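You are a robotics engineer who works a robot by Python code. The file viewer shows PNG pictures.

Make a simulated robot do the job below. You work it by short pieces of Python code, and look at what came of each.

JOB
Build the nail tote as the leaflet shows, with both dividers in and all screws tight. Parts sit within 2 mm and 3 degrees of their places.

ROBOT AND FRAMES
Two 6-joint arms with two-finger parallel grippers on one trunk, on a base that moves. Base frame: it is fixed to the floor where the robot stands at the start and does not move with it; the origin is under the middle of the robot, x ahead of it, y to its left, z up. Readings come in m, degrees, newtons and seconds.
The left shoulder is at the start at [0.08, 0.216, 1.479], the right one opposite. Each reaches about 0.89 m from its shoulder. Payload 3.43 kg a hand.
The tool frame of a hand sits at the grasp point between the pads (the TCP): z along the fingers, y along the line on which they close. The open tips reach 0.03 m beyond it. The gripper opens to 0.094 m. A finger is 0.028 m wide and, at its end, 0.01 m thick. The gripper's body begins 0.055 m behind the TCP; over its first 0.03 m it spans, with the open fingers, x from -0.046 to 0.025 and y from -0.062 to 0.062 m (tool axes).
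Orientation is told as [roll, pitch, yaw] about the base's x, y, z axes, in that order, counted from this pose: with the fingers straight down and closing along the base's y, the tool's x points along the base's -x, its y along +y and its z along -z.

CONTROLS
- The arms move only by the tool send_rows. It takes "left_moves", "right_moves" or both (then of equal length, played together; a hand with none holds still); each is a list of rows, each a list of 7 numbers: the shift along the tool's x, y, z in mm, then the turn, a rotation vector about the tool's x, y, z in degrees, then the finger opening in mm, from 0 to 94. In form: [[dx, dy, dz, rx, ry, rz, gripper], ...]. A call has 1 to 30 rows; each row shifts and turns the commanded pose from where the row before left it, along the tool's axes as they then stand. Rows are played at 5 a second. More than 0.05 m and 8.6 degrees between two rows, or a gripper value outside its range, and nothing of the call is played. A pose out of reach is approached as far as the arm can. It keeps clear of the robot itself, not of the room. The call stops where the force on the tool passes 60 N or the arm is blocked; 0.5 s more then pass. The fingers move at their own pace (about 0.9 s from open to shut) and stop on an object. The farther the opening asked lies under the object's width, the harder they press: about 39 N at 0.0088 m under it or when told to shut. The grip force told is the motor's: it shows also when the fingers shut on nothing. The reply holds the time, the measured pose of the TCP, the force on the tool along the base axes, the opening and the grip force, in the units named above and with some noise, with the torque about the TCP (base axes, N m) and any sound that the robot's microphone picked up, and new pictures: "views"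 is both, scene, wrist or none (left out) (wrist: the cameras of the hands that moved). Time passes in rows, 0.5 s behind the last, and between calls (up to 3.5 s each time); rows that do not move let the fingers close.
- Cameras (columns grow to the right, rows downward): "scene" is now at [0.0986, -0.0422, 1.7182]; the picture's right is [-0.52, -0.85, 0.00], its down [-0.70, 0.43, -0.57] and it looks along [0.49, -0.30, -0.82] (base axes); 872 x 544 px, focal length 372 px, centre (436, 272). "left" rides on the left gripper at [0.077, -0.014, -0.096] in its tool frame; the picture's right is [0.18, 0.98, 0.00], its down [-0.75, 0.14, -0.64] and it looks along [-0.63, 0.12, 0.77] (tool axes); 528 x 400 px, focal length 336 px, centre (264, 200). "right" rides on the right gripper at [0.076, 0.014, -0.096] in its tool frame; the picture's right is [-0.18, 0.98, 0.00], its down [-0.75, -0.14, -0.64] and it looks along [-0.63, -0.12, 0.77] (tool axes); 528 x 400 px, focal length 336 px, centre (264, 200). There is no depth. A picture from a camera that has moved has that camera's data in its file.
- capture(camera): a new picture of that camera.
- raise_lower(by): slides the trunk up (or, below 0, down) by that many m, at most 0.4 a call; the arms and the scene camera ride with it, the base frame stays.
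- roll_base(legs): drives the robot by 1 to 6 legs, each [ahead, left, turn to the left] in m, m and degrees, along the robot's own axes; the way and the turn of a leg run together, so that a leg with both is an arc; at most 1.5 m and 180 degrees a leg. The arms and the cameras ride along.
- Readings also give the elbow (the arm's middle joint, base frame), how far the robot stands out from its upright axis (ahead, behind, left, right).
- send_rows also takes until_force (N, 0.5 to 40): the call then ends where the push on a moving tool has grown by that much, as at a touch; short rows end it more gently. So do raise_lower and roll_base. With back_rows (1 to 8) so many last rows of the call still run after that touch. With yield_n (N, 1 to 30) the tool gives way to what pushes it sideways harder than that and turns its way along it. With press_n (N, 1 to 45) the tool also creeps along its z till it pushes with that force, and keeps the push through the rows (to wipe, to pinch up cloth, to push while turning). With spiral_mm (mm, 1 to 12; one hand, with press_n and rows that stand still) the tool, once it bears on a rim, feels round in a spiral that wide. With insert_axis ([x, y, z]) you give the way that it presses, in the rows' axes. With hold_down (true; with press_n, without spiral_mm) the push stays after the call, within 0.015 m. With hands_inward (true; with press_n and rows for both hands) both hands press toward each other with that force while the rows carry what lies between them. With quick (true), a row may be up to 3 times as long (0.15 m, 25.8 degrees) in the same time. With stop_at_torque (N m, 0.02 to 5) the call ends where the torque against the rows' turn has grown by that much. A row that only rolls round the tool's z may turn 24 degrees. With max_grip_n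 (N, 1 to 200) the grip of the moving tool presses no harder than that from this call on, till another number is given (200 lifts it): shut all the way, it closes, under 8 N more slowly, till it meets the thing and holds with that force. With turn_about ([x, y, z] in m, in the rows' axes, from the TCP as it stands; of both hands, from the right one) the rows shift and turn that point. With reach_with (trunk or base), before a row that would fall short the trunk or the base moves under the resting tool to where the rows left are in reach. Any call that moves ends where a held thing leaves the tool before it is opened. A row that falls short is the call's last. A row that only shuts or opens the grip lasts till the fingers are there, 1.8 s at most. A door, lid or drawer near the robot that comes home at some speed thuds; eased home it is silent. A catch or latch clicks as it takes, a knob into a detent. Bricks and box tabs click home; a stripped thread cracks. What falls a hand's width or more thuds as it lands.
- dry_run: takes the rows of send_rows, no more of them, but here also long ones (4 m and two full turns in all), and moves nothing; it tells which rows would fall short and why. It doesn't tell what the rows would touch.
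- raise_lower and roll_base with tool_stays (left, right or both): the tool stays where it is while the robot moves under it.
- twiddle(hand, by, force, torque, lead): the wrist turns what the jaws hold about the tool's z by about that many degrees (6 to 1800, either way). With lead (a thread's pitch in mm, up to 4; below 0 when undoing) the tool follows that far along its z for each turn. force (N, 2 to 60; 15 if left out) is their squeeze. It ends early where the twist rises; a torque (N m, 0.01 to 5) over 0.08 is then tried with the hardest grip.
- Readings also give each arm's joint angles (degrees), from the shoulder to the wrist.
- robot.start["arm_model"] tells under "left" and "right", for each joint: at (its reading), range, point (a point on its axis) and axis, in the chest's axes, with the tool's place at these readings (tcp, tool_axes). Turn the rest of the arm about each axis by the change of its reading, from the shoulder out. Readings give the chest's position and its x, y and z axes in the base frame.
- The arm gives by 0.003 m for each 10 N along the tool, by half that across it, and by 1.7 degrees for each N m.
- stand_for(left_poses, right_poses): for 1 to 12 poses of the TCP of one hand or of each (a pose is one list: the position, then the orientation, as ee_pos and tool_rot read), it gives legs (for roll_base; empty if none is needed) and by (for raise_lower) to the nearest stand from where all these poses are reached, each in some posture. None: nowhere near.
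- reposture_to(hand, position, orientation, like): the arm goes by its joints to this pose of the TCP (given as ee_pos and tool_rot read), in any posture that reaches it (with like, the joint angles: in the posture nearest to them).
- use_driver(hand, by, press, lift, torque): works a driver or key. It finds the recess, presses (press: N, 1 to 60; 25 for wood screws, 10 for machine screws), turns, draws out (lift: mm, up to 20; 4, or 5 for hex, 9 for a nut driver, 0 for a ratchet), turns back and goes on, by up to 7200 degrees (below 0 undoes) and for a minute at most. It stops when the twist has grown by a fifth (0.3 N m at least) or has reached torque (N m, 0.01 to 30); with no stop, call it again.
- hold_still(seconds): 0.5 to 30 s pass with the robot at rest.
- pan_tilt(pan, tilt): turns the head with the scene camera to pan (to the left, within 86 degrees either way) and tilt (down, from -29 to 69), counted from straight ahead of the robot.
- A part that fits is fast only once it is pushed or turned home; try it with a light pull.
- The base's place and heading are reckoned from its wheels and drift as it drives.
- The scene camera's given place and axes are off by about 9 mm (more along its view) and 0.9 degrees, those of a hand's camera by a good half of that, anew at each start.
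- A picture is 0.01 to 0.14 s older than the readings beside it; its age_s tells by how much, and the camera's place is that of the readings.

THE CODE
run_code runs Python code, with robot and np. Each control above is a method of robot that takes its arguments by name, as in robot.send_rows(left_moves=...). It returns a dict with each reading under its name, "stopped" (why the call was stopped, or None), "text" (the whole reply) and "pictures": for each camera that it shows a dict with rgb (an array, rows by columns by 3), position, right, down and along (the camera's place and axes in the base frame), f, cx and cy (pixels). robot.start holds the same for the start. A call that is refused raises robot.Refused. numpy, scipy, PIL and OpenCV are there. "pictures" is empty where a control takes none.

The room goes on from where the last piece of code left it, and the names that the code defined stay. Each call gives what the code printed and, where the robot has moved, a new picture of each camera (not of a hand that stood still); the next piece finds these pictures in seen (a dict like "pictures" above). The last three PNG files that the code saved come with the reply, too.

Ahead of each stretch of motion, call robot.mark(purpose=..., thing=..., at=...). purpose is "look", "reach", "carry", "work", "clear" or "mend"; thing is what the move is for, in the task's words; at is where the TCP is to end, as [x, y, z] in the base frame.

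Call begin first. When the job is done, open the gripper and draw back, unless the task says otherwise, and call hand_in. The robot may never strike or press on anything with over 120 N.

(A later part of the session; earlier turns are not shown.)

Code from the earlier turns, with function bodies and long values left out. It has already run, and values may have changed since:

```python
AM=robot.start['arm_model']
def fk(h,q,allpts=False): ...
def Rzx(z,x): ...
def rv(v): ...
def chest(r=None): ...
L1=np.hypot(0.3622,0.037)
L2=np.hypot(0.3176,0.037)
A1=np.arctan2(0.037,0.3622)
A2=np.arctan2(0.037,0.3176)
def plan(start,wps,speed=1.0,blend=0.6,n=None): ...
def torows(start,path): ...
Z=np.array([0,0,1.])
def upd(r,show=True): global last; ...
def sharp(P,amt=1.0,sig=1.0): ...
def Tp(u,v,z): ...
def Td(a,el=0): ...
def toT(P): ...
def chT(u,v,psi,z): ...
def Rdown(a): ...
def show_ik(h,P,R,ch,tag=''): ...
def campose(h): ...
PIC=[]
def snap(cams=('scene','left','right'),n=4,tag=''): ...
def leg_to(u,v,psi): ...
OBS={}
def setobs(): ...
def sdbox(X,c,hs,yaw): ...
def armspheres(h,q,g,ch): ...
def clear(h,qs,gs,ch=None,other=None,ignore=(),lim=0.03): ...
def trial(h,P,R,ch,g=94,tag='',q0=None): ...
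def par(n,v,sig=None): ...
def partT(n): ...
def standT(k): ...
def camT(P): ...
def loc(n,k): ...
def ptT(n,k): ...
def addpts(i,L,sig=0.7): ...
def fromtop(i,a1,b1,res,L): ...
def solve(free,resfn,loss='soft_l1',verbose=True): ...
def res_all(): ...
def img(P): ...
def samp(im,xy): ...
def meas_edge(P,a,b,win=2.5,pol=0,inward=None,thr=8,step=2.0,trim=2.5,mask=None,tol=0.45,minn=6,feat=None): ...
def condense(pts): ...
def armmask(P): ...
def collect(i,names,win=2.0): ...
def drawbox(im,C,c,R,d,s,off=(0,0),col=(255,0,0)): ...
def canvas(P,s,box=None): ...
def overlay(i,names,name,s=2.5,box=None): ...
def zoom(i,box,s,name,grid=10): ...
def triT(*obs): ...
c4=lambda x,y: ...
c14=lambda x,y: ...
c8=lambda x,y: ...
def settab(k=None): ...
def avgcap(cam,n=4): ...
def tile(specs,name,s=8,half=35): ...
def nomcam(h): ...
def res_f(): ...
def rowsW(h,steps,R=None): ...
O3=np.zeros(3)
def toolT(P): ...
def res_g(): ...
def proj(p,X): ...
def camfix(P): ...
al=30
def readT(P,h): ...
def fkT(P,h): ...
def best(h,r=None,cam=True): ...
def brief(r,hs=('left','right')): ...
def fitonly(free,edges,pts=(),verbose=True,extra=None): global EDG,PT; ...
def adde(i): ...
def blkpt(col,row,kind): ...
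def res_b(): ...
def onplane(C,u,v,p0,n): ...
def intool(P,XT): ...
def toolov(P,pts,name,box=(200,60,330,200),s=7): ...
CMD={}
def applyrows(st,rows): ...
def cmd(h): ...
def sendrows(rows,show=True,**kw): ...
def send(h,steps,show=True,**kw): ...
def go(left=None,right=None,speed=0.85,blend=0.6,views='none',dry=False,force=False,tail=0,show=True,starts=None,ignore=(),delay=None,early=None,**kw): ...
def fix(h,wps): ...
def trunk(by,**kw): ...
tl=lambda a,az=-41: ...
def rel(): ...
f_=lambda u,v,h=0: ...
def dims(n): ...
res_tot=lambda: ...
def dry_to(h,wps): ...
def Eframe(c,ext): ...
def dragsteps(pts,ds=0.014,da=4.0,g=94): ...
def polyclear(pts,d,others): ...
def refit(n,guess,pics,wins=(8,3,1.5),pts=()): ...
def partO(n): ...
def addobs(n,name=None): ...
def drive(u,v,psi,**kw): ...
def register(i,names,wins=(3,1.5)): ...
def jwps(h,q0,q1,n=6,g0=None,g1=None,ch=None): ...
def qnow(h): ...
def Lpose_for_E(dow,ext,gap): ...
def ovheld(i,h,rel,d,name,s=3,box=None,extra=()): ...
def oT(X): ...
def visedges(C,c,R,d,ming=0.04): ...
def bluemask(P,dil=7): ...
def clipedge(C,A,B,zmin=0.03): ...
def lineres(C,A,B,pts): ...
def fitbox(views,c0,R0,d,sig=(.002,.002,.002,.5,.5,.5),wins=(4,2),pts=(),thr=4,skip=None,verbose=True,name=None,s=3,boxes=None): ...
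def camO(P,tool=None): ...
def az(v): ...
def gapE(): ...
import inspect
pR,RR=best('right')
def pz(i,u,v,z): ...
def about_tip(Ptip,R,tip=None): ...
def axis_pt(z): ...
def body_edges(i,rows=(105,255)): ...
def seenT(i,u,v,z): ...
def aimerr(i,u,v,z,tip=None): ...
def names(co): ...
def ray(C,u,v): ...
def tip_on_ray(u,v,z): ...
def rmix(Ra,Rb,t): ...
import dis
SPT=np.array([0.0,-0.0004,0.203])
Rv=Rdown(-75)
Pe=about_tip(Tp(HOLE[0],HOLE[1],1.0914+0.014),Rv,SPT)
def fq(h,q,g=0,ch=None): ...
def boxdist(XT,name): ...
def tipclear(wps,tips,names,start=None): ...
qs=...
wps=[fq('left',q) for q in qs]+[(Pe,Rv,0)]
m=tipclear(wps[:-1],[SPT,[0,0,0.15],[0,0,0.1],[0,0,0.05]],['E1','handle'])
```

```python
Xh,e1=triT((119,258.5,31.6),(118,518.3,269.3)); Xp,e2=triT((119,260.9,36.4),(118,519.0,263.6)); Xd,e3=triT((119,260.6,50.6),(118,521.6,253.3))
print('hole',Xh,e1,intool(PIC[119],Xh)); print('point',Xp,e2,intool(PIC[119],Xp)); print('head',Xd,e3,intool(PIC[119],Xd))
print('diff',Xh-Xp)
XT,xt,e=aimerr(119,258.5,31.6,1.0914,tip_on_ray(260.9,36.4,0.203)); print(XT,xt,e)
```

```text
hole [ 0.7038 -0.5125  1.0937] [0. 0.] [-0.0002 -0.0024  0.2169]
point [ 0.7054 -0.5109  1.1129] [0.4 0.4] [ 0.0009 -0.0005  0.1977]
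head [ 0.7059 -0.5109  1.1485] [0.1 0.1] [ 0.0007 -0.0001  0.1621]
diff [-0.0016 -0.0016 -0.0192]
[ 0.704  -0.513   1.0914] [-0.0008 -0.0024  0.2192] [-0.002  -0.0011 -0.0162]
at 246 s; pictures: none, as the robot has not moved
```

```python
pa,Ra=best('left')
robot.mark(purpose='carry',thing='screw',at=list(map(float,pa+np.array([e[0],e[1],-0.034]))))
steps=[(np.array([-0.0020,-0.0012,-0.008]),O3,0)]+[(np.array([0,0,-0.004]),O3,0)]*9
r=send('left',steps,until_force=3)
p,R=best('left'); print('moved',np.round((p-pa)*1000,1),'tcp T',toT(p))
ps=snap(('scene','left'))
zoom(ps['left']['id'],(235,15,290,85),12,'/tmp/a.png',grid=5)
zoom(ps['scene']['id'],(490,230,550,290),14,'/tmp/b.png',grid=5)
```

```text
t 248.2 stopped: stopped in row 10 (left hand): the force on the tool changed by as much as was asked; the commanded pose now lies on the row's line, as far along as the tool got
  left [0.5612, -0.6648, 1.2732] [-0.1, -0.1, -88.6] F [-0.1, 0.0, -2.7]  T [0.0, 0.03, 0.01] w 0.0462 gf 38.7
  right [0.5452, -0.6639, 0.9425] [102.2, -89.6, -100.3] F [1.0, -0.5, 0.2]  T [-0.01, -0.03, -0.01] w 0.0218 gf 39.4
  > stopped in row 10 (left hand): the force on the tool changed by as much as was asked; the commanded pose now lies on the row's line, as far along as the tool got
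moved [ -1.6  -1.7 -37. ] tcp T [ 0.7047 -0.5133  1.273 ]
pics {'scene': 120, 'left': 121}
at 248 s; pictures: scene, right, left, a.png, b.png
```

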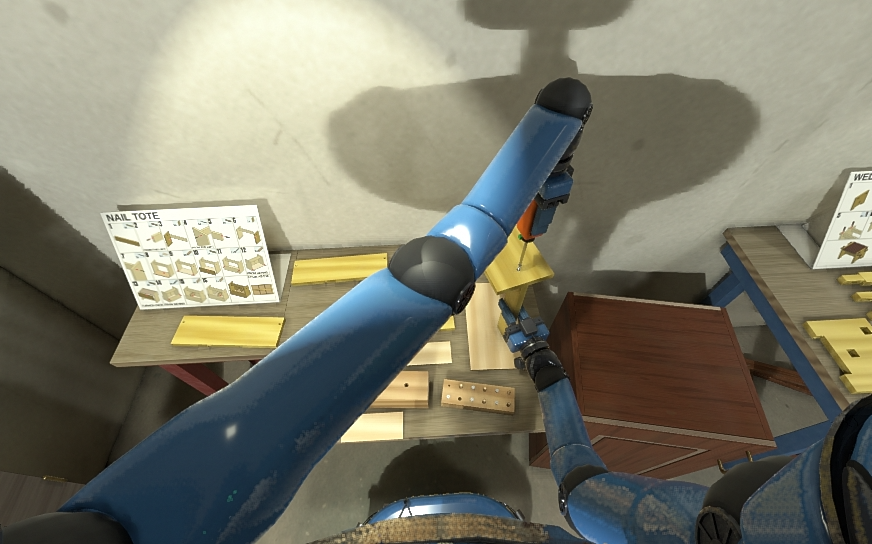

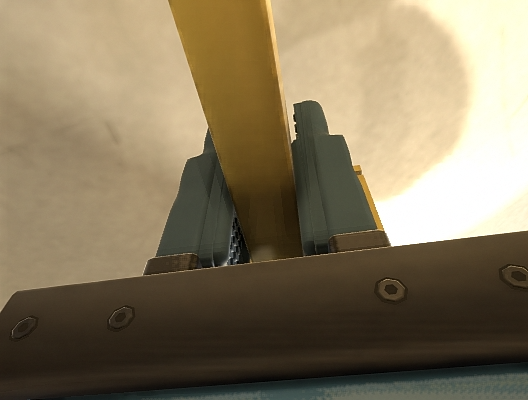

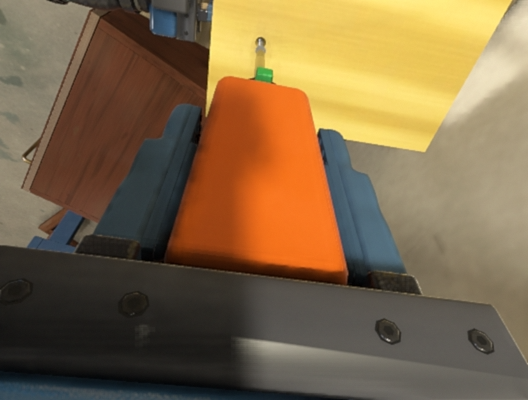

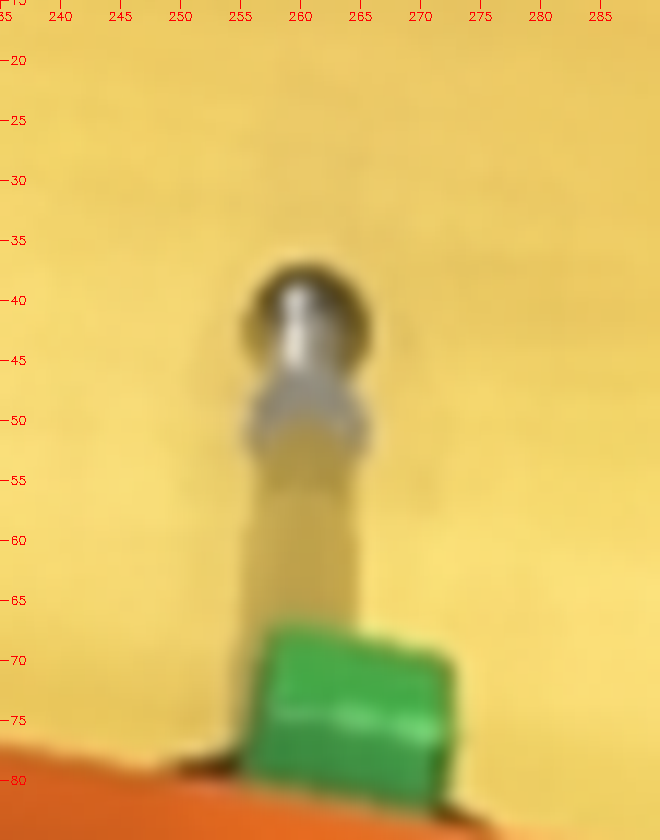

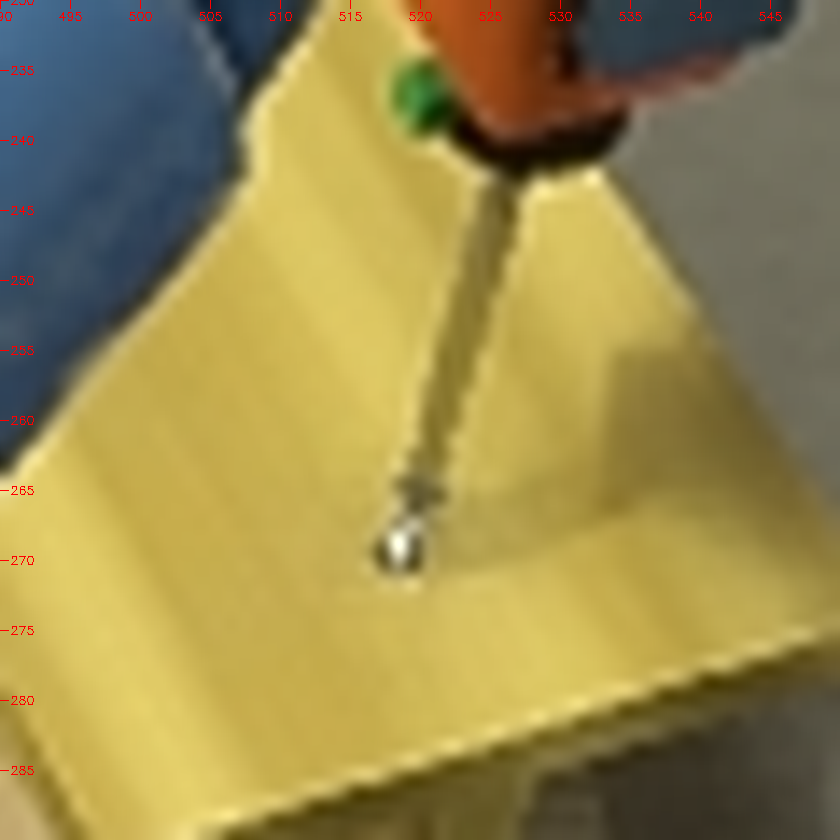

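```python
pa,Ra=best('left')
robot.mark(purpose='work',thing='screw',at=list(map(float,pa-Z*0.017)))
r=send('left',[(O3,O3,0)]*10,press_n=25)
print(r['text'][:400])
p,R=best('left'); print('moved',np.round((p-pa)*1000,1),'tcp T',toT(p))
ps=snap(('scene','left'))
zoom(ps['left']['id'],(235,15,290,85),12,'/tmp/a.png',grid=5)
zoom(ps['scene']['id'],(490,230,550,290),14,'/tmp/b.png',grid=5)
```

```text
t 250.7 stopped: None
  left [0.56, -0.6648, 1.2661] [0.1, -0.1, -88.2] F [-0.5, 1.4, 17.6] [-0.6, 1.54, 16.36] T [0.3, 0.13, 0.25] w 0.0462 gf 38.6
  right [0.5452, -0.6641, 0.9425] [97.5, -89.4, -96.0] F [3.2, -2.1, 0.1] [3.04, -2.56, 0.13] T [0.1, 0.0, -0.21] w 0.0218 gf 39.0
t: 250.7
left_ee_pos: [0.56, -0.6648, 1.2661]
left_tool_rot: [0.1, -0.1, -88.2]
left_force: [-0.5, 1.4, 17.6]
left_mean force: [-0.6, 1.54, 16.36]
left_wrist_torque: [0.3, 0.13, 0.25]
left_grip_width: 0.0462
left_grip_force: 38.6
left_joint angles: [-40.1, 70.9, 0.0, 34.8, -0.1, -105.7, -34.1]
left_elbow: [0.3777, -0.4121, 1.4213]
right_ee_pos: [0.5452, -0.6641, 0.9425]
right_tool_rot: [97.5, -89.
moved [-1.4 -0.1 -6.7] tcp T [ 0.7033 -0.5137  1.2664]
pics {'scene': 122, 'left': 123}
at 252 s; pictures: scene, right, left, a.png, b.png
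```

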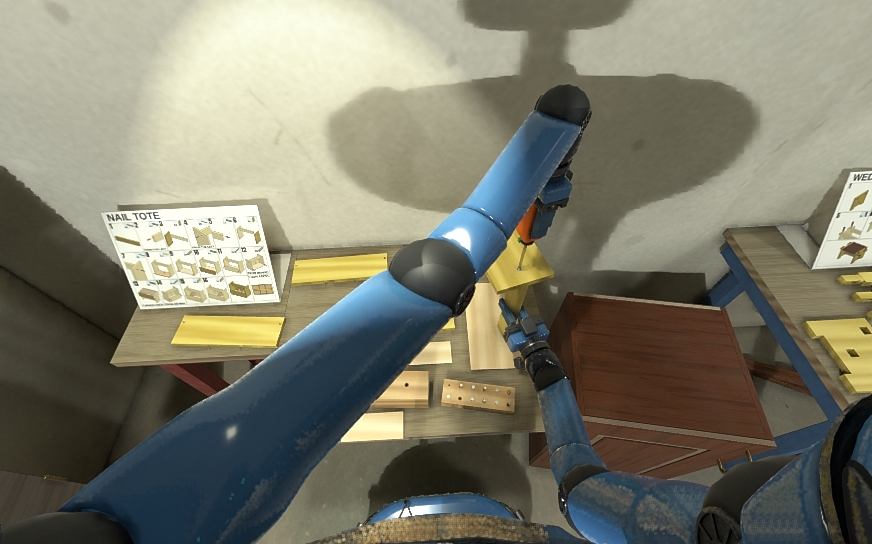

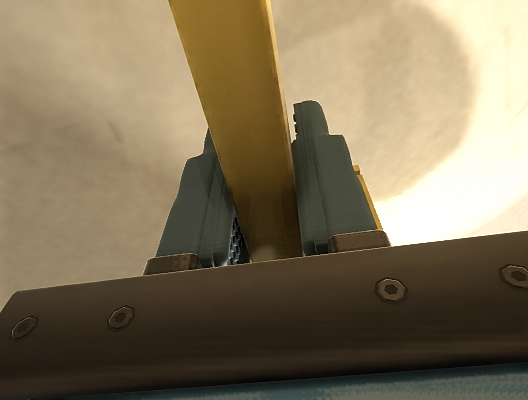

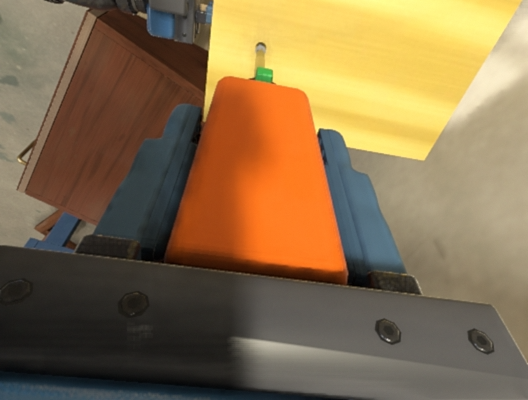

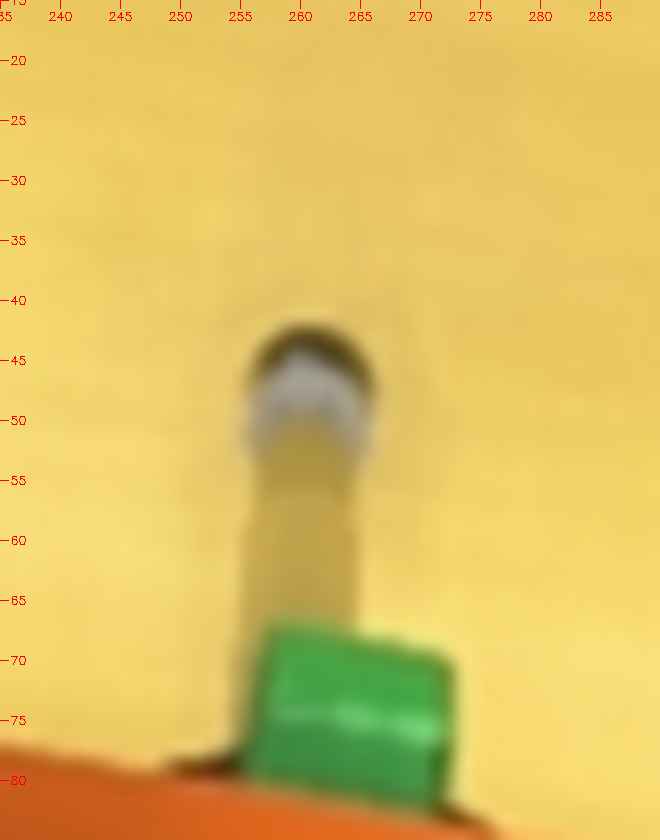

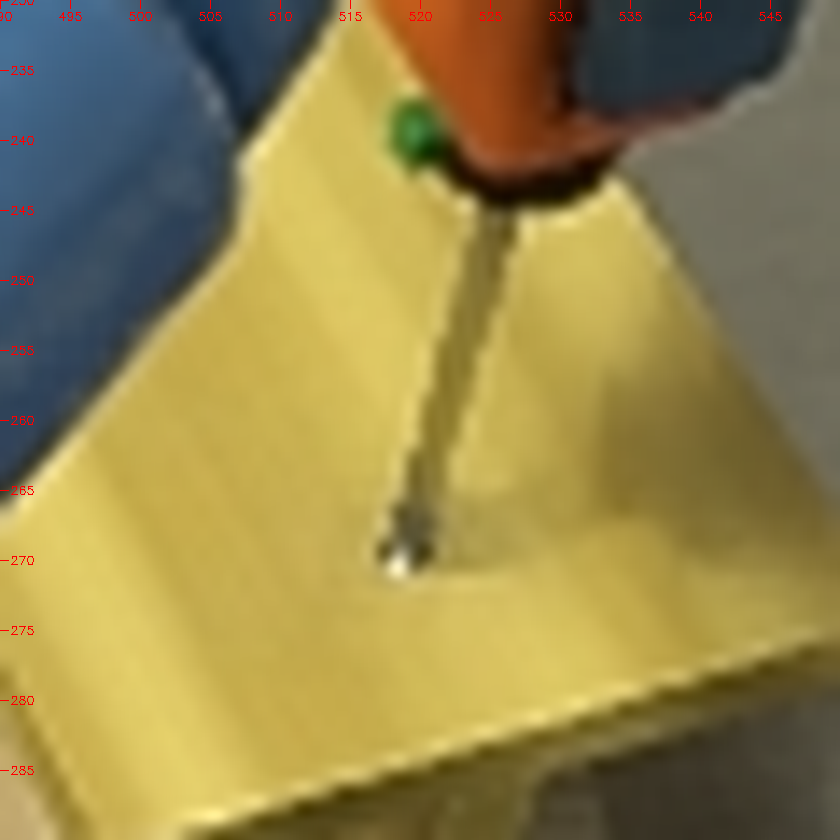

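```python
r=send('left',[(O3,O3,0)]*12,press_n=25)
print({k:v for k,v in r.items() if not k.startswith(('left_','right_','chest','head','robot','stands','text','pictures','trunk'))})
p,R=best('left'); print('moved',np.round((p-pa)*1000,1),'tcp T',toT(p))
ps=snap(('scene','left'))
zoom(ps['left']['id'],(235,25,290,85),12,'/tmp/a.png',grid=5)
zoom(ps['scene']['id'],(490,230,550,290),14,'/tmp/b.png',grid=5)
```

```text
t 256.2 stopped: None
  left [0.5588, -0.6655, 1.2593] [0.2, -0.1, -87.9] F [-0.9, 0.9, 18.6] [-1.07, 1.98, 19.39] T [0.29, 0.13, 0.42] w 0.0462 gf 38.9
  right [0.545, -0.6641, 0.9425] [97.1, -89.3, -95.8] F [3.5, -2.2, -0.3] [3.48, -2.53, -0.17] T [0.1, -0.01, -0.36] w 0.0218 gf 39.3
{'stopped': None, 't': 256.2, "left joints allow a turn about the tool's z of": [130.0, -200.0]}
moved [ -2.   -0.2 -14. ] tcp T [ 0.7028 -0.514   1.259 ]
pics {'scene': 124, 'left': 125}
at 257 s; pictures: scene, left, a.png, b.png
```

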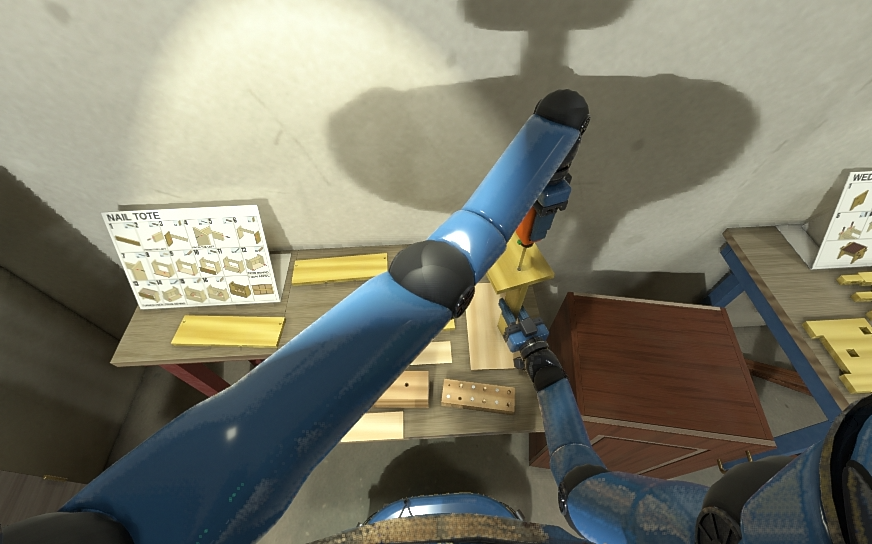

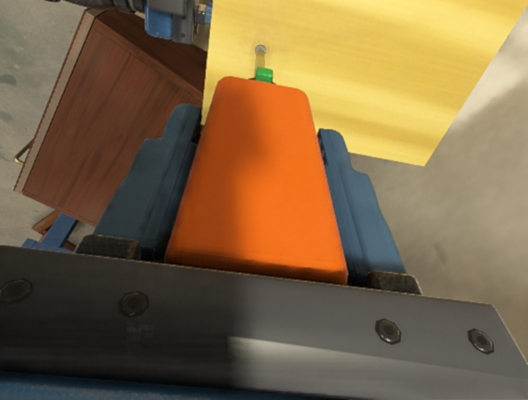

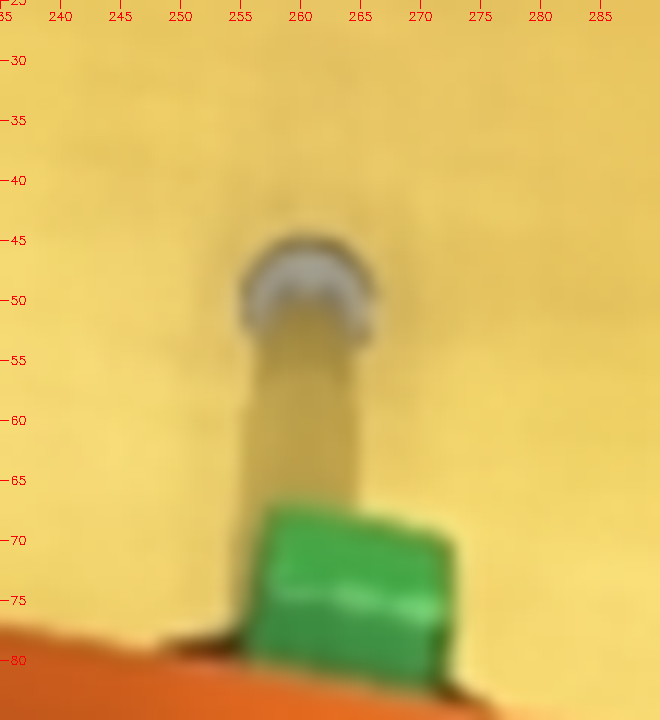

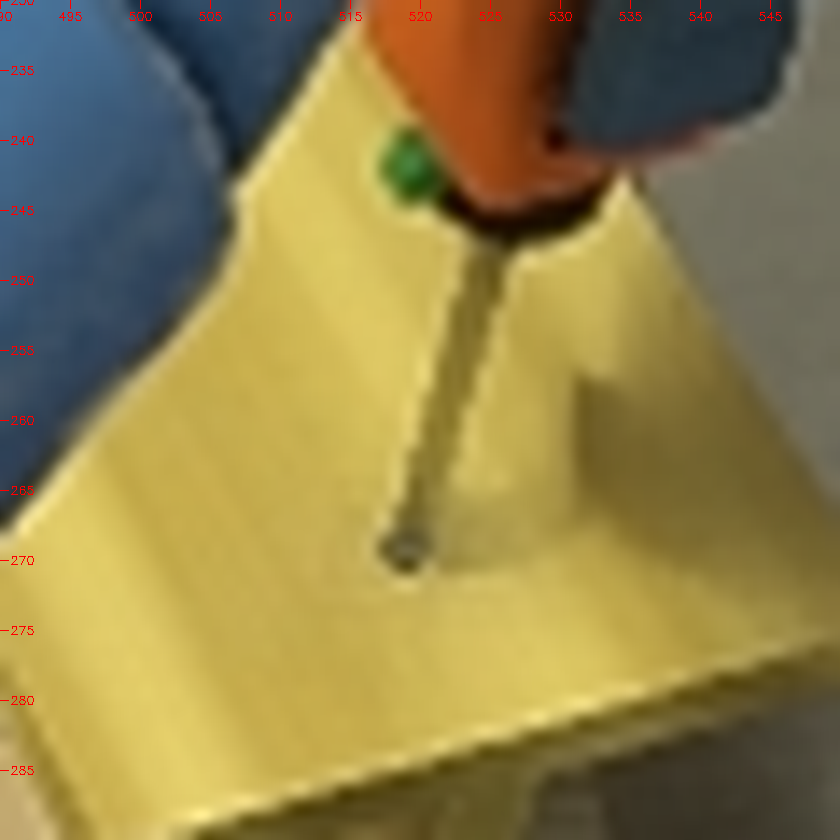

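```python
r=send('left',[(O3,O3,0)]*6,press_n=25)
print({k:v for k,v in r.items() if not k.startswith(('left_','right_','chest','head','robot','stands','text','pictures','trunk'))})
p,R=best('left'); print('moved',np.round((p-pa)*1000,1),'tcp T',toT(p))
ps=snap(('scene','left'))
zoom(ps['left']['id'],(235,25,290,85),12,'/tmp/a.png',grid=5)
```

```text
t 260.7 stopped: None
  left [0.5583, -0.6659, 1.2555] [0.0, -0.2, -87.9] F [-1.0, 0.6, 20.9] [-1.24, 1.85, 20.23] T [0.28, 0.14, 0.43] w 0.0462 gf 39.1
  right [0.5454, -0.6644, 0.9435] [97.0, -89.3, -95.8] F [3.2, -3.0, -0.5] [3.21, -1.99, 0.12] T [0.05, -0.09, -0.43] w 0.022 gf 39.2
{'stopped': None, 't': 260.7, "left joints allow a turn about the tool's z of": [130.0, -200.0]}
moved [ -1.9  -0.8 -17.1] tcp T [ 0.703  -0.5145  1.2559]
pics {'scene': 126, 'left': 127}
at 261 s; pictures: scene, a.png
```

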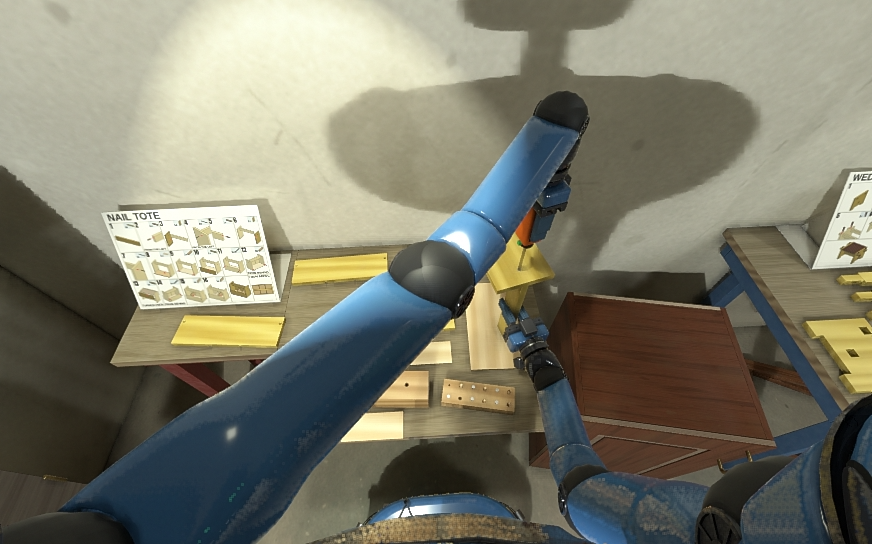

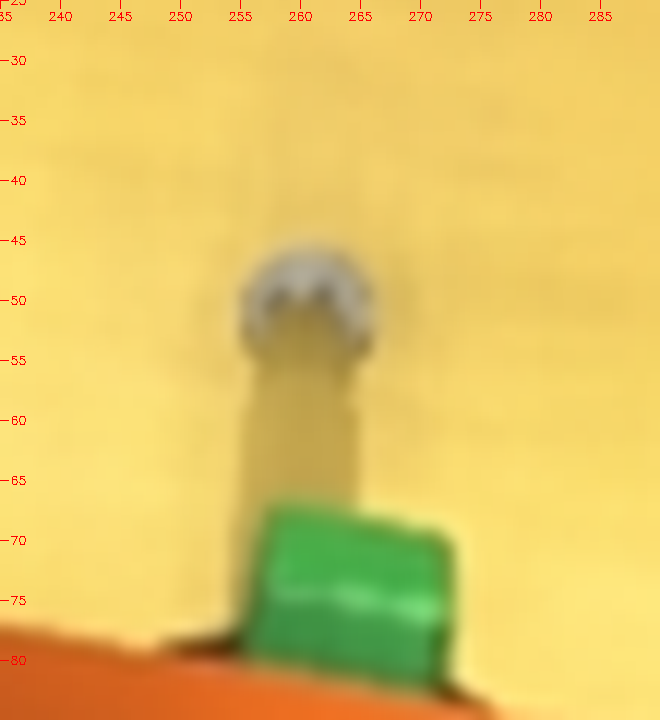

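```python
def extra(r): return {k:v for k,v in r.items() if not k.startswith(('left','right','chest','head','robot','stands','text','pictures','trunk'))}
r=robot.hold_still(seconds=0.5); upd(r,False); print(extra(r),r['left_ee_pos'],r['left_mean force'],r['left_wrist_torque'],r['right_wrist_torque'])
for k in range(4):
    r=send('left',[(O3,O3,0)]*2,press_n=25,show=False)
    print(extra(r),r['left_ee_pos'],r['left_force'],r['left_wrist_torque'],r['right_wrist_torque'],r['right_grip_width'])
    if len(extra(r))>2 or abs(r['left_wrist_torque'][2])>0.8 or abs(r['left_wrist_torque'][2])<0.15: break
print(r['text'][:200])
```

```text
{'stopped': None, 't': 261.4} [0.5582, -0.6659, 1.2554] [-1.01, 1.74, 20.84] [0.26, 0.15, 0.51] [0.09, -0.06, -0.55]
{'stopped': None, 't': 262.1} [0.5584, -0.6661, 1.2554] [-2.1, 1.8, 20.6] [0.25, 0.23, 0.54] [0.1, 0.01, -0.53] 0.022
{'stopped': None, 't': 262.6} [0.5582, -0.6659, 1.2554] [-0.6, 1.6, 23.0] [0.29, 0.17, 0.61] [0.11, -0.04, -0.57] 0.022
{'stopped': None, 't': 263.3} [0.5585, -0.6661, 1.2554] [-1.4, 2.3, 21.4] [0.3, 0.25, 0.51] [0.1, -0.01, -0.58] 0.022
{'stopped': None, 't': 264.0} [0.5583, -0.6659, 1.2554] [-1.3, 0.8, 20.2] [0.25, 0.19, 0.56] [0.05, -0.02, -0.6] 0.022
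t: 264.0
left_ee_pos: [0.5583, -0.6659, 1.2554]
left_tool_rot: [0.2, 0.0, -87.6]
left_force: [-1.3, 0.8, 20.2]
left_mean force: [-1.22, 1.67, 22.24]
left_wrist_torque: [0.25, 0.19, 0.56]
left_grip_wid
at 264 s; pictures: scene
```

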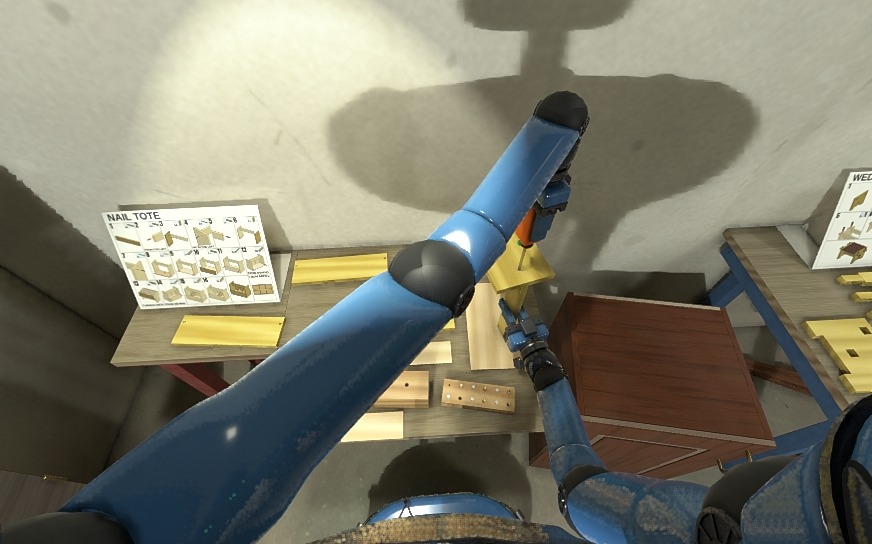

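```python
for pn in (32,32,32):
    r=send('left',[(O3,O3,0)]*3,press_n=pn,show=False)
    print(extra(r),r['left_ee_pos'],r['left_tool_rot'],r['left_force'],r['left_wrist_torque'],r['right_wrist_torque'],r['right_grip_width'])
    if len(extra(r))>2 or abs(r['left_wrist_torque'][2])>0.85 or abs(r['left_wrist_torque'][2])<0.15: break
ps=snap(('left',))
zoom(ps['left']['id'],(235,25,290,85),12,'/tmp/a.png',grid=5)
```

```text
{'stopped': None, 't': 264.8} [0.5584, -0.6663, 1.2553] [0.1, -0.2, -87.4] [-1.0, 2.0, 28.2] [0.31, 0.26, 0.72] [0.18, -0.02, -0.7] 0.022
{'stopped': None, 't': 265.6, 'heard': 'click'} [0.5589, -0.6663, 1.2552] [0.1, -0.2, -87.4] [-2.4, 2.2, 28.8] [0.37, 0.41, 0.8] [0.1, 0.08, -0.87] 0.022
pics {'left': 128}
at 266 s; pictures: scene, a.png
```

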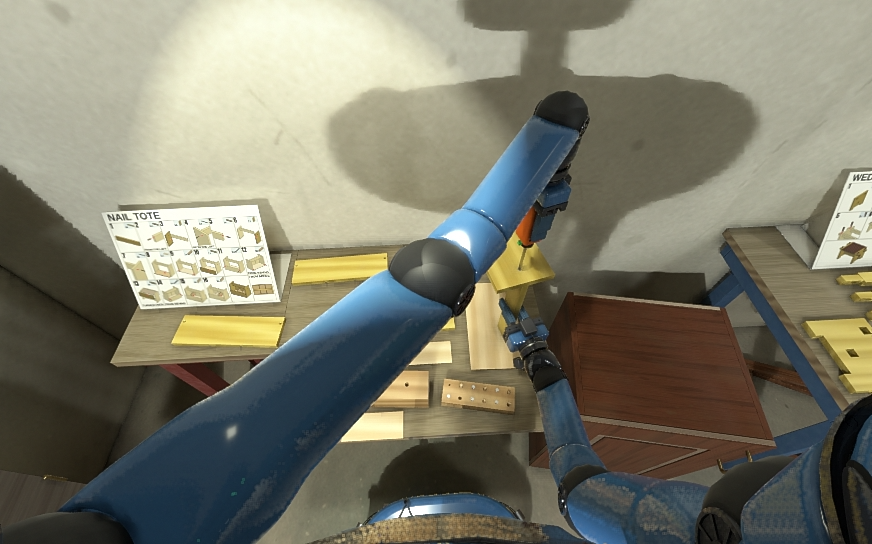

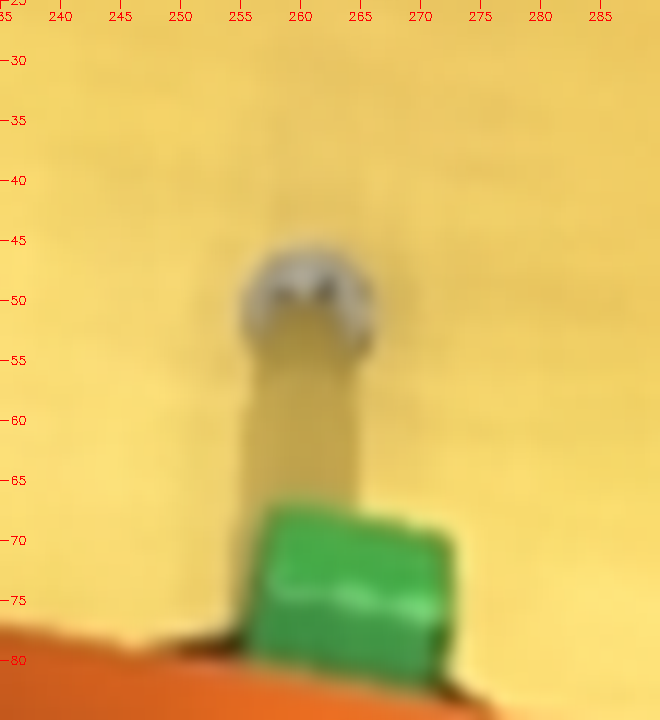

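```python
pa,Ra=best('left')
robot.mark(purpose='clear',thing='screw',at=list(map(float,pa+Z*0.03)))
r=send('left',[(Z*0.012,O3,0),(Z*0.012,O3,0),(Z*0.012,O3,0),(Z*0.014,O3,0)])
CMD.clear()
p,R=best('left'); print('moved',np.round((p-pa)*1000,1),'tcp T',toT(p))
ps=snap(('scene','left','right'))
zoom(ps['left']['id'],(235,15,290,85),12,'/tmp/a.png',grid=5)
print(L1,L2,A1,A2); print(AM['left'] if isinstance(AM,dict) else AM)
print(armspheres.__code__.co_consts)
```

```text
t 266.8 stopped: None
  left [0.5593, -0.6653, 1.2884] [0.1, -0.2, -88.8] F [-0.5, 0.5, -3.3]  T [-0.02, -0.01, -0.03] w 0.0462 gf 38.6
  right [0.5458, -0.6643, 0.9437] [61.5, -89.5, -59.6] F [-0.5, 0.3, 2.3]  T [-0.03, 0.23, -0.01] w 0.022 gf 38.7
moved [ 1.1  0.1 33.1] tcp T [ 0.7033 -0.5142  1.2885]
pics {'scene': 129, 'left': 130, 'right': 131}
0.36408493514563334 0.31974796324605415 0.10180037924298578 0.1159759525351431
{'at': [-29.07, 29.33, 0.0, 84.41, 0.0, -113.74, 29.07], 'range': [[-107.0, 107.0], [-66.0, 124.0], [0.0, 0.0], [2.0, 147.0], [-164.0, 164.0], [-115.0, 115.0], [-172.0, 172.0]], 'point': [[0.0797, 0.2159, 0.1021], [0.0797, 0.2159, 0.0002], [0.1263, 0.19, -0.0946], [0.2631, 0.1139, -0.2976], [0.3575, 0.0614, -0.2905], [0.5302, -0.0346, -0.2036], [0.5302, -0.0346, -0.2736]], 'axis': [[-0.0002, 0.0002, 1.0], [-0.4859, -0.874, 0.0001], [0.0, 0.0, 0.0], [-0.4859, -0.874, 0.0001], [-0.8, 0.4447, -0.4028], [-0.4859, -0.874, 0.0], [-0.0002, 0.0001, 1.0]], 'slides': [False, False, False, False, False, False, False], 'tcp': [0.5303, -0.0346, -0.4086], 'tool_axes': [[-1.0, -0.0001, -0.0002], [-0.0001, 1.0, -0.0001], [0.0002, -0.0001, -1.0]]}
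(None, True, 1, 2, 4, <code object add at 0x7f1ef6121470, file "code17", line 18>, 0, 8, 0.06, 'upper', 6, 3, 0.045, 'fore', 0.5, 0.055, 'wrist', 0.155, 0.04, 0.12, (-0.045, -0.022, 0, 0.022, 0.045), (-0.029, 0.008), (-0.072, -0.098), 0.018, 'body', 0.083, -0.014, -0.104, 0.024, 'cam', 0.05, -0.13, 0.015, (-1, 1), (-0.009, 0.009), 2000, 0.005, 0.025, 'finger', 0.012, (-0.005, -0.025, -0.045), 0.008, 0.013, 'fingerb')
at 267 s; pictures: scene, right, left, a.png
```

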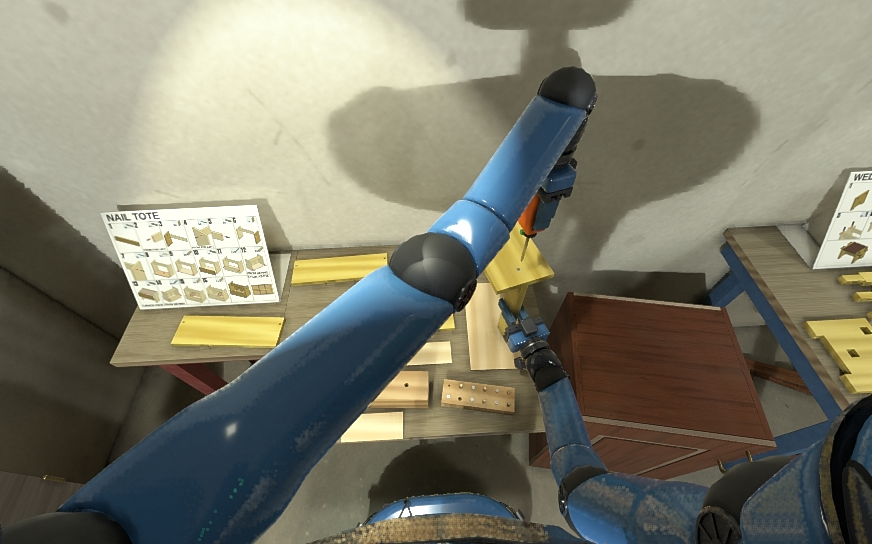

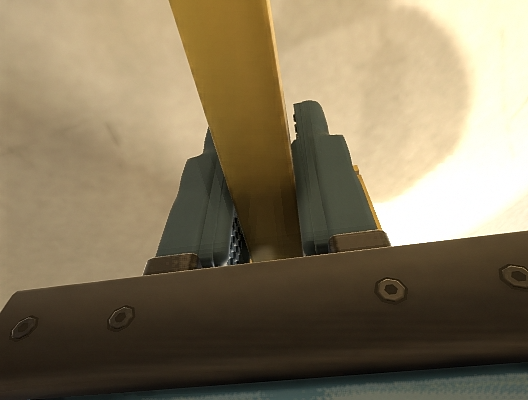

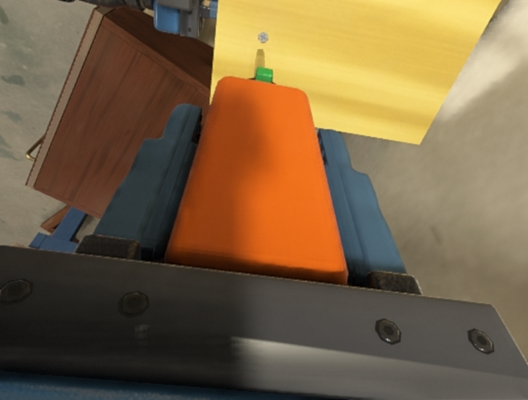

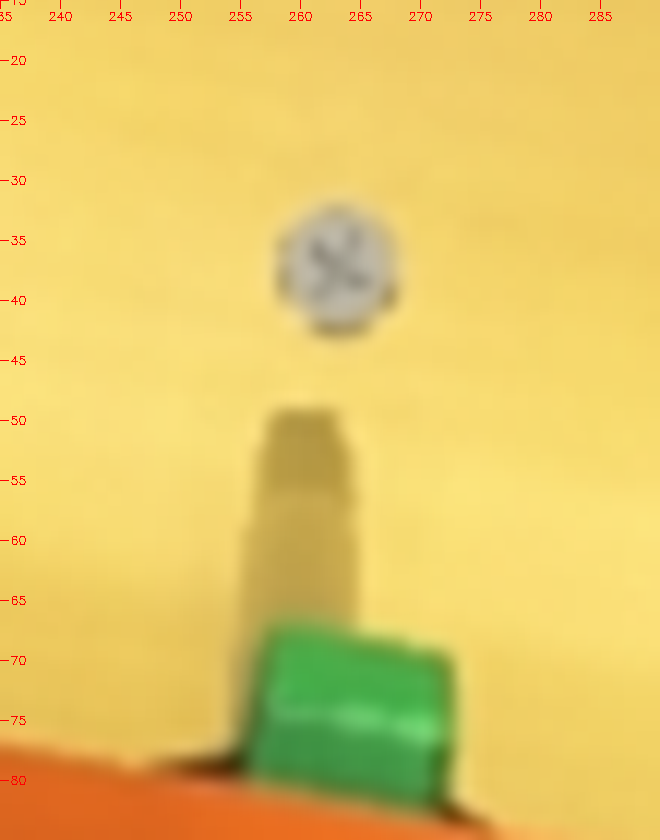

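```python
TIP=tip_on_ray(260.3,49.0,0.167); print(TIP)
HST=np.array([0.5392,-0.2395,0.869])
Rd=Rdown(-5)
Rh=tl(5,-25)@Rd
Ph=about_tip(Tp(HST[0],HST[1],HST[2]+0.010),Rh)
qs=[[-36,73,0,37,0,-110,-33],[-28,69,0,46,0,-111,-27],[-24,57,0,62,0,-111,-16],[-24,40,0,81,0,-111,-3],[-24,22,0,99,0,-111,10]]
wl=[fq('left',q) for q in qs]+[(Ph,Rh,0)]
for P_,R_,g_ in wl:
    t=toT(P_+R_@TIP); print(np.round(toT(P_),3),np.round(t,3),round(np.degrees(np.arccos(-R_[2,2]))),round(boxdist(t,'E1'),3),round(boxdist(t,'dblock'),3))
print(tipclear(wl,[TIP,[0,0,0.1],[0,0,0.05]],['E1','handle','dblock']))
pR,RR=cmd('right'); print(toT(pR),az(RR[:,2]),np.round(RR,3))
al=15.8
R0r=Rzx(Td(al),-Z)
def rollR(R,phi): return R@rv([0,0,phi])
base=toT(pR)
wr=[(Tp(base[0],base[1],z),rollR(R0r,ph),0) for z,ph in ((0.958,0),(0.975,30),(0.985,60),(0.985,90),(0.985,120),(0.985,150),(0.978,172),(0.962,180))]
go(right=wr,dry=True,ignore=('E1','handle'),speed=0.85)
import dis,io,contextlib
buf=io.StringIO()
with contextlib.redirect_stdout(buf): dis.dis(go)
L_=buf.getvalue().splitlines()
idx=[i for i,l in enumerate(L_) if 'delay' in l or 'early' in l]
print('\n'.join(l[20:] for l in L_[idx[0]-3:idx[0]+110] if l.strip()))
```

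```text
[ 0.0007 -0.0004  0.167 ]
Traceback (most recent call last):
  File "code132", line 9, in <module>
    t=toT(P_+R_@TIP); print(np.round(toT(P_),3),np.round(t,3),round(np.degrees(np.arccos(-R_[2,2]))),round(boxdist(t,'E1'),3),round(boxdist(t,'dblock'),3))
                                                              ~~~~~^^^^^^^^^^^^^^^^^^^^^^^^^^^^^^^^^
ValueError: cannot convert float NaN to integer
at 267 s; pictures: none, as the robot has not moved
```

```python
def tilt(R): return float(np.degrees(np.arccos(np.clip(-R[2,2],-1,1))))
for P_,R_,g_ in wl:
    t=toT(P_+R_@TIP); print(np.round(toT(P_),3),np.round(t,3),round(tilt(R_)),round(boxdist(t,'E1'),3),round(boxdist(t,'dblock'),3))
print(tipclear(wl,[TIP,[0,0,0.1],[0,0,0.05]],['E1','handle','dblock']))
pR,RR=cmd('right'); print(toT(pR),az(RR[:,2]),np.round(RR,3))
al=15.8
R0r=Rzx(Td(al),-Z)
def rollR(R,phi): return R@rv([0,0,phi])
base=toT(pR)
wr=[(Tp(base[0],base[1],z),rollR(R0r,ph),0) for z,ph in ((0.958,0),(0.975,30),(0.985,60),(0.985,90),(0.985,120),(0.985,150),(0.978,172),(0.962,180))]
go(right=wr,dry=True,ignore=('E1','handle'),speed=0.85)
import dis,io,contextlib
buf=io.StringIO()
with contextlib.redirect_stdout(buf): dis.dis(go)
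LL=buf.getvalue().splitlines()
idx=[i for i,l in enumerate(LL) if 'delay' in l or 'early' in l]
print(' | '.join(' '.join(l.split()) for l in LL[idx[0]-60:idx[0]+130] if l.strip()).replace('LOAD_','').replace('FAST','F'))
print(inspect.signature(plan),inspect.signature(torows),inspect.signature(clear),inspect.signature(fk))
```

```text
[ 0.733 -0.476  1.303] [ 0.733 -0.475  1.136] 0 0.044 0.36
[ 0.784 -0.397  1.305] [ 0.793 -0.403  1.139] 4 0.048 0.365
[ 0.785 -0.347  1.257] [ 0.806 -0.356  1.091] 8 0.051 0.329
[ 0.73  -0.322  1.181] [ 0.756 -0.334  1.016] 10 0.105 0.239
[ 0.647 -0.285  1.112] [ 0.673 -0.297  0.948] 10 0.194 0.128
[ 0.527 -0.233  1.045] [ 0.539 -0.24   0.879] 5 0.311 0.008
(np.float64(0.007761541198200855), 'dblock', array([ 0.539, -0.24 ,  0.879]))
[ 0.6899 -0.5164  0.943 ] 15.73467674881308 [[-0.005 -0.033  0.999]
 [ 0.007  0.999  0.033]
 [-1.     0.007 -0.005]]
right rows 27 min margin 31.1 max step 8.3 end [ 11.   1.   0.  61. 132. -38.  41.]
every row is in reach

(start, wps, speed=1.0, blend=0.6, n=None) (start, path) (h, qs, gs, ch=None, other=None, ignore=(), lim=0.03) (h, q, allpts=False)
at 267 s; pictures: scene
```

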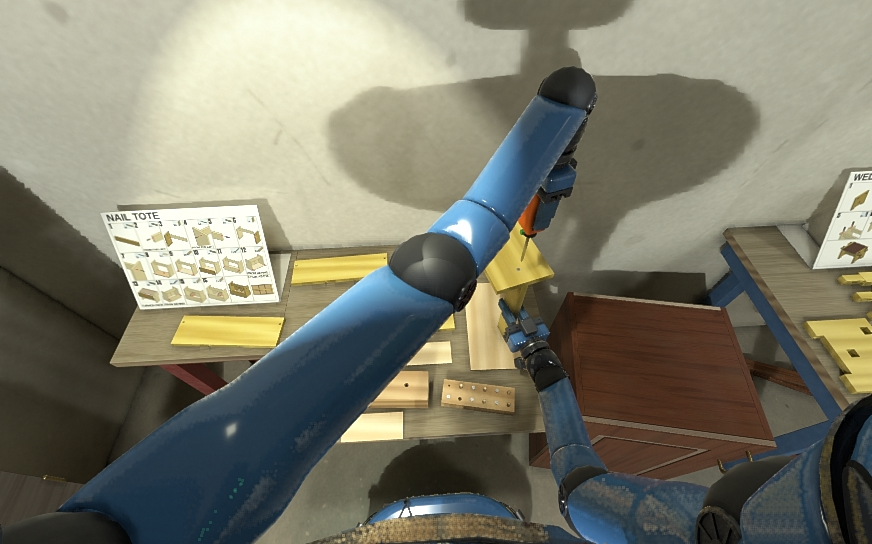

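```python
print(' | '.join(' '.join(l.split()) for l in LL[:330] if l.strip()).replace('LOAD_','').replace('FAST','F').replace('GLOBAL','G').replace('CONST','C').replace('BINARY_','').replace('STORE','ST')[1500:6500])
```

```text
+ NULL) | F 28 (W) | F 3 (blend) | F 11 (delay) | F 12 (early) | F 2 (speed) | F 29 (st) | BUILD_TUPLE 6 | C 3 (<code object <genexpr> at 0x7f1ef6101fb0, file "code49", line 22>) | MAKE_FUNCTION | SET_FUNCTION_ATTRIBUTE 8 (closure) | DEREF 28 (W) | GET_ITER | CALL 0 | CALL 1 | ST_F 16 (n) | 23 BUILD_MAP 0 | ST_F 17 (paths) | 24 DEREF 28 (W) | GET_ITER | L15: FOR_ITER 119 (to L16) | ST_F 14 (h) | 25 G 9 (plan + NULL) | DEREF 29 (st) | F 14 (h) | SUBSCR | DEREF 28 (W) | F 14 (h) | SUBSCR | DEREF 2 (speed) | DEREF 3 (blend) | F 16 (n) | DEREF 11 (delay) | ATTR 11 (get + NULL|self) | F 14 (h) | C 4 (0) | CALL 2 | OP 10 (-) | DEREF 12 (early) | ATTR 11 (get + NULL|self) | F 14 (h) | C 4 (0) | CALL 2 | OP 10 (-) | CALL 5 | ST_F 18 (p) | DEREF 29 (st) | F 14 (h) | SUBSCR | BUILD_LIST 1 | DEREF 11 (delay) | ATTR 11 (get + NULL|self) | F 14 (h) | C 4 (0) | CALL 2 | OP 5 (*) | F 18 (p) | OP 0 (+) | F 18 (p) | C 5 (-1) | SUBSCR | BUILD_LIST 1 | DEREF 12 (early) | ATTR 11 (get + NULL|self) | F 14 (h) | C 4 (0) | CALL 2 | OP 5 (*) | OP 0 (+) | F 17 (paths) | F 14 (h) | ST_SUBSCR | JUMP_BACKWARD 121 (to L15) | 24 L16: END_FOR | POP_TOP | 26 C 6 (True) | ST_F 19 (ok) | BUILD_MAP 0 | ST_DEREF 27 (QS) | 27 DEREF 28 (W) | GET_ITER | L17: FOR_ITER 173 (to L22) | ST_F 14 (h) | 28 G 13 (checkpath + NULL) | F 14 (h) | F 17 (paths) | F 14 (h) | SUBSCR | F 8 (show) | COPY 1 | TO_BOOL | POP_JUMP_IF_TRUE 2 (to L18) | POP_TOP | F 5 (dry) | L18: C 7 (('verbose',)) | CALL_KW 3 | DEREF 27 (QS) | F 14 (h) | ST_SUBSCR | 29 DEREF 27 (QS) | F 14 (h) | SUBSCR | POP_JUMP_IF_NONE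 25 (to L19) | G 15 (min + NULL) | C 8 (<code object <genexpr> at 0x7f1ef611b330, file "code49", line 29>) | MAKE_FUNCTION | DEREF 27 (QS) | F 14 (h) | SUBSCR | GET_ITER | CALL 0 | CALL 1 | C 9 (0.5) | COMPARE_OP 18 (bool(<)) | POP_JUMP_IF_FALSE 4 (to L20) | L19: C 10 (False) | ST_F 19 (ok) | JUMP_BACKWARD 64 (to L17) | 30 L20: G 16 (np) | ATTR 19 (abs + NULL|self) | G 16 (np) | ATTR 21 (diff + NULL|self) | G 16 (np) | ATTR 23 (array + NULL|self) | G 24 (last) | F 14 (h) | C 11 ('_joint angles') | OP 0 (+) | SUBSCR | BUILD_LIST 1 | DEREF 27 (QS) | F 14 (h) | SUBSCR | OP 0 (+) | CALL 1 | C 4 (0) | C 12 (('axis',)) | CALL_KW 2 | CALL 1 | ATTR 7 (max + NULL|self) | CALL 0 | C 13 (45) | COMPARE_OP 148 (bool(>)) | POP_JUMP_IF_TRUE 2 (to L21) | JUMP_BACKWARD 159 (to L17) | L21: C 10 (False) | ST_F 19 (ok) | G 27 (print + NULL) | C 14 ('joint jump') | F 14 (h) | CALL 2 | POP_TOP | JUMP_BACKWARD 175 (to L17) | 27 L22: END_FOR | POP_TOP | 31 G 29 (all + NULL) | F 27 (QS) | BUILD_TUPLE 1 | C 15 (<code object <genexpr> at 0x7f1ef5ed3430, file "code49", line 31>) | MAKE_FUNCTION | SET_FUNCTION_ATTRIBUTE 8 (closure) | DEREF 28 (W) | GET_ITER | CALL 0 | CALL 1 | TO_BOOL | POP_JUMP_IF_FALSE 239 (to L40) | 32 DEREF 28 (W) | GET_ITER | L23: FOR_ITER 233 (to L39) | ST_F 14 (h) | 33 F 14 (h) | C 1 ('left') | COMPARE_OP 88 (bool(==)) | POP_JUMP_IF_FALSE 2 (to L24) | C 2 ('right') | JUMP_FORWARD 1 (to L25) | L24: C 1 ('left') | L25: ST_F 20 (oh) | 34 F 20 (oh) | DEREF 28 (W) | CONTAINS_OP 0 | POP_JUMP_IF_FALSE 47 (to L30) | G 31 (list + NULL) | G 33 (zip + NULL) | DEREF 27 (QS) | F 20 (oh) | SUBSCR | F 17 (paths) | F 20 (oh) | SUBSCR | GET_ITER | F_AND_CLEAR 18 (p) | SWAP 2 | L26: BUILD_LIST 0 | SWAP 2 | GET_ITER | L27: FOR_ITER 8 (to L28) | ST_F 18 (p) | F 18 (p) | C 16 (2) | SUBSCR | LIST_APPEND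 2 | JUMP_BACKWARD 10 (to L27) | L28: END_FOR | POP_TOP | L29: SWAP 2 | ST_F 18 (p) | CALL 2 | CALL 1 | JUMP_FORWARD 40 (to L31) | L30: G 16 (np) | ATTR 23 (array + NULL|self) | G 24 (last) | F 20 (oh) | C 11 ('_joint angles') | OP 0 (+) | SUBSCR | CALL 1 | G 4 (GR) | F 20 (oh) | SUBSCR | BUILD_TUPLE 2 | BUILD_LIST 1
at 267 s; pictures: none, as the robot has not moved
```

```python
pl=plan(cmd('left')+(0,),wl,1.0,0.6,18); pr=plan(cmd('right')+(0,),wr,1.0,0.6,23)
pl=pl+[pl[-1]]*11; pr=[cmd('right')+(0,)]*6+pr
def heldd(X,P,R,c,hs):
    l=R.T@(X-P)-np.array(c); q=np.abs(l)-np.array(hs); return np.linalg.norm(np.maximum(q,0))+min(q.max(),0)
m=9
for k,(a,b) in enumerate(zip(pl,pr)):
    ds=[min(heldd(a[0]+a[1]@np.array([0,0,z]),b[0],b[1],c,hs) for z in (0.167,0.13,0.1,0.07,0.04,0)) for c,hs in (([-0.141,0,0.081],[0.0075,0.07,0.105]),([0.003,0,0.001],[0.136,0.009,0.025]))]
    m=min(m,*ds)
print('min clearance',m,len(pl),len(pr))
if m>0.028:
    robot.mark(purpose='carry',thing='electric screwdriver (left) and handle with end board (right)',at=list(map(float,Ph)))
    go(left=wl,right=wr,speed=1.0,delay={'right':6},early={'left':11},ignore=('E1','handle'))
    ps=snap(('scene','left','right'))
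    zoom(ps['left']['id'],(235,15,290,85),12,'/tmp/a.png',grid=5)
```

```text
min clearance 0.03536630699857666 29 29
left rows 30 min margin 2.9 max step 6.8 end [ -24.    2.    0.  115.    0. -111.   20.]
right rows 30 min margin 28.0 max step 9.2 end [ 11.   1.   0.  61. 132. -38.  41.]
t 273.9 stopped: None
  left [0.4542, -0.3494, 1.0443] [-1.6, -4.4, -18.7] F [-0.6, -0.2, -3.5]  T [-0.02, 0.03, -0.02] w 0.0462 gf 39.0
  right [0.5463, -0.6644, 0.9606] [2.4, 89.8, -175.4] F [0.0, 0.0, -0.1]  T [0.01, 0.23, 0.0] w 0.022 gf 39.3
   left T [ 0.5255 -0.2326  1.0434] err mm [-1.1  0.6 -2. ] deg 0.27
   right T [ 0.6902 -0.5164  0.9607] err mm [ 0.3 -0.  -1.3] deg 0.28
pics {'scene': 132, 'left': 133, 'right': 134}
at 274 s; pictures: scene, right, left, a.png
```

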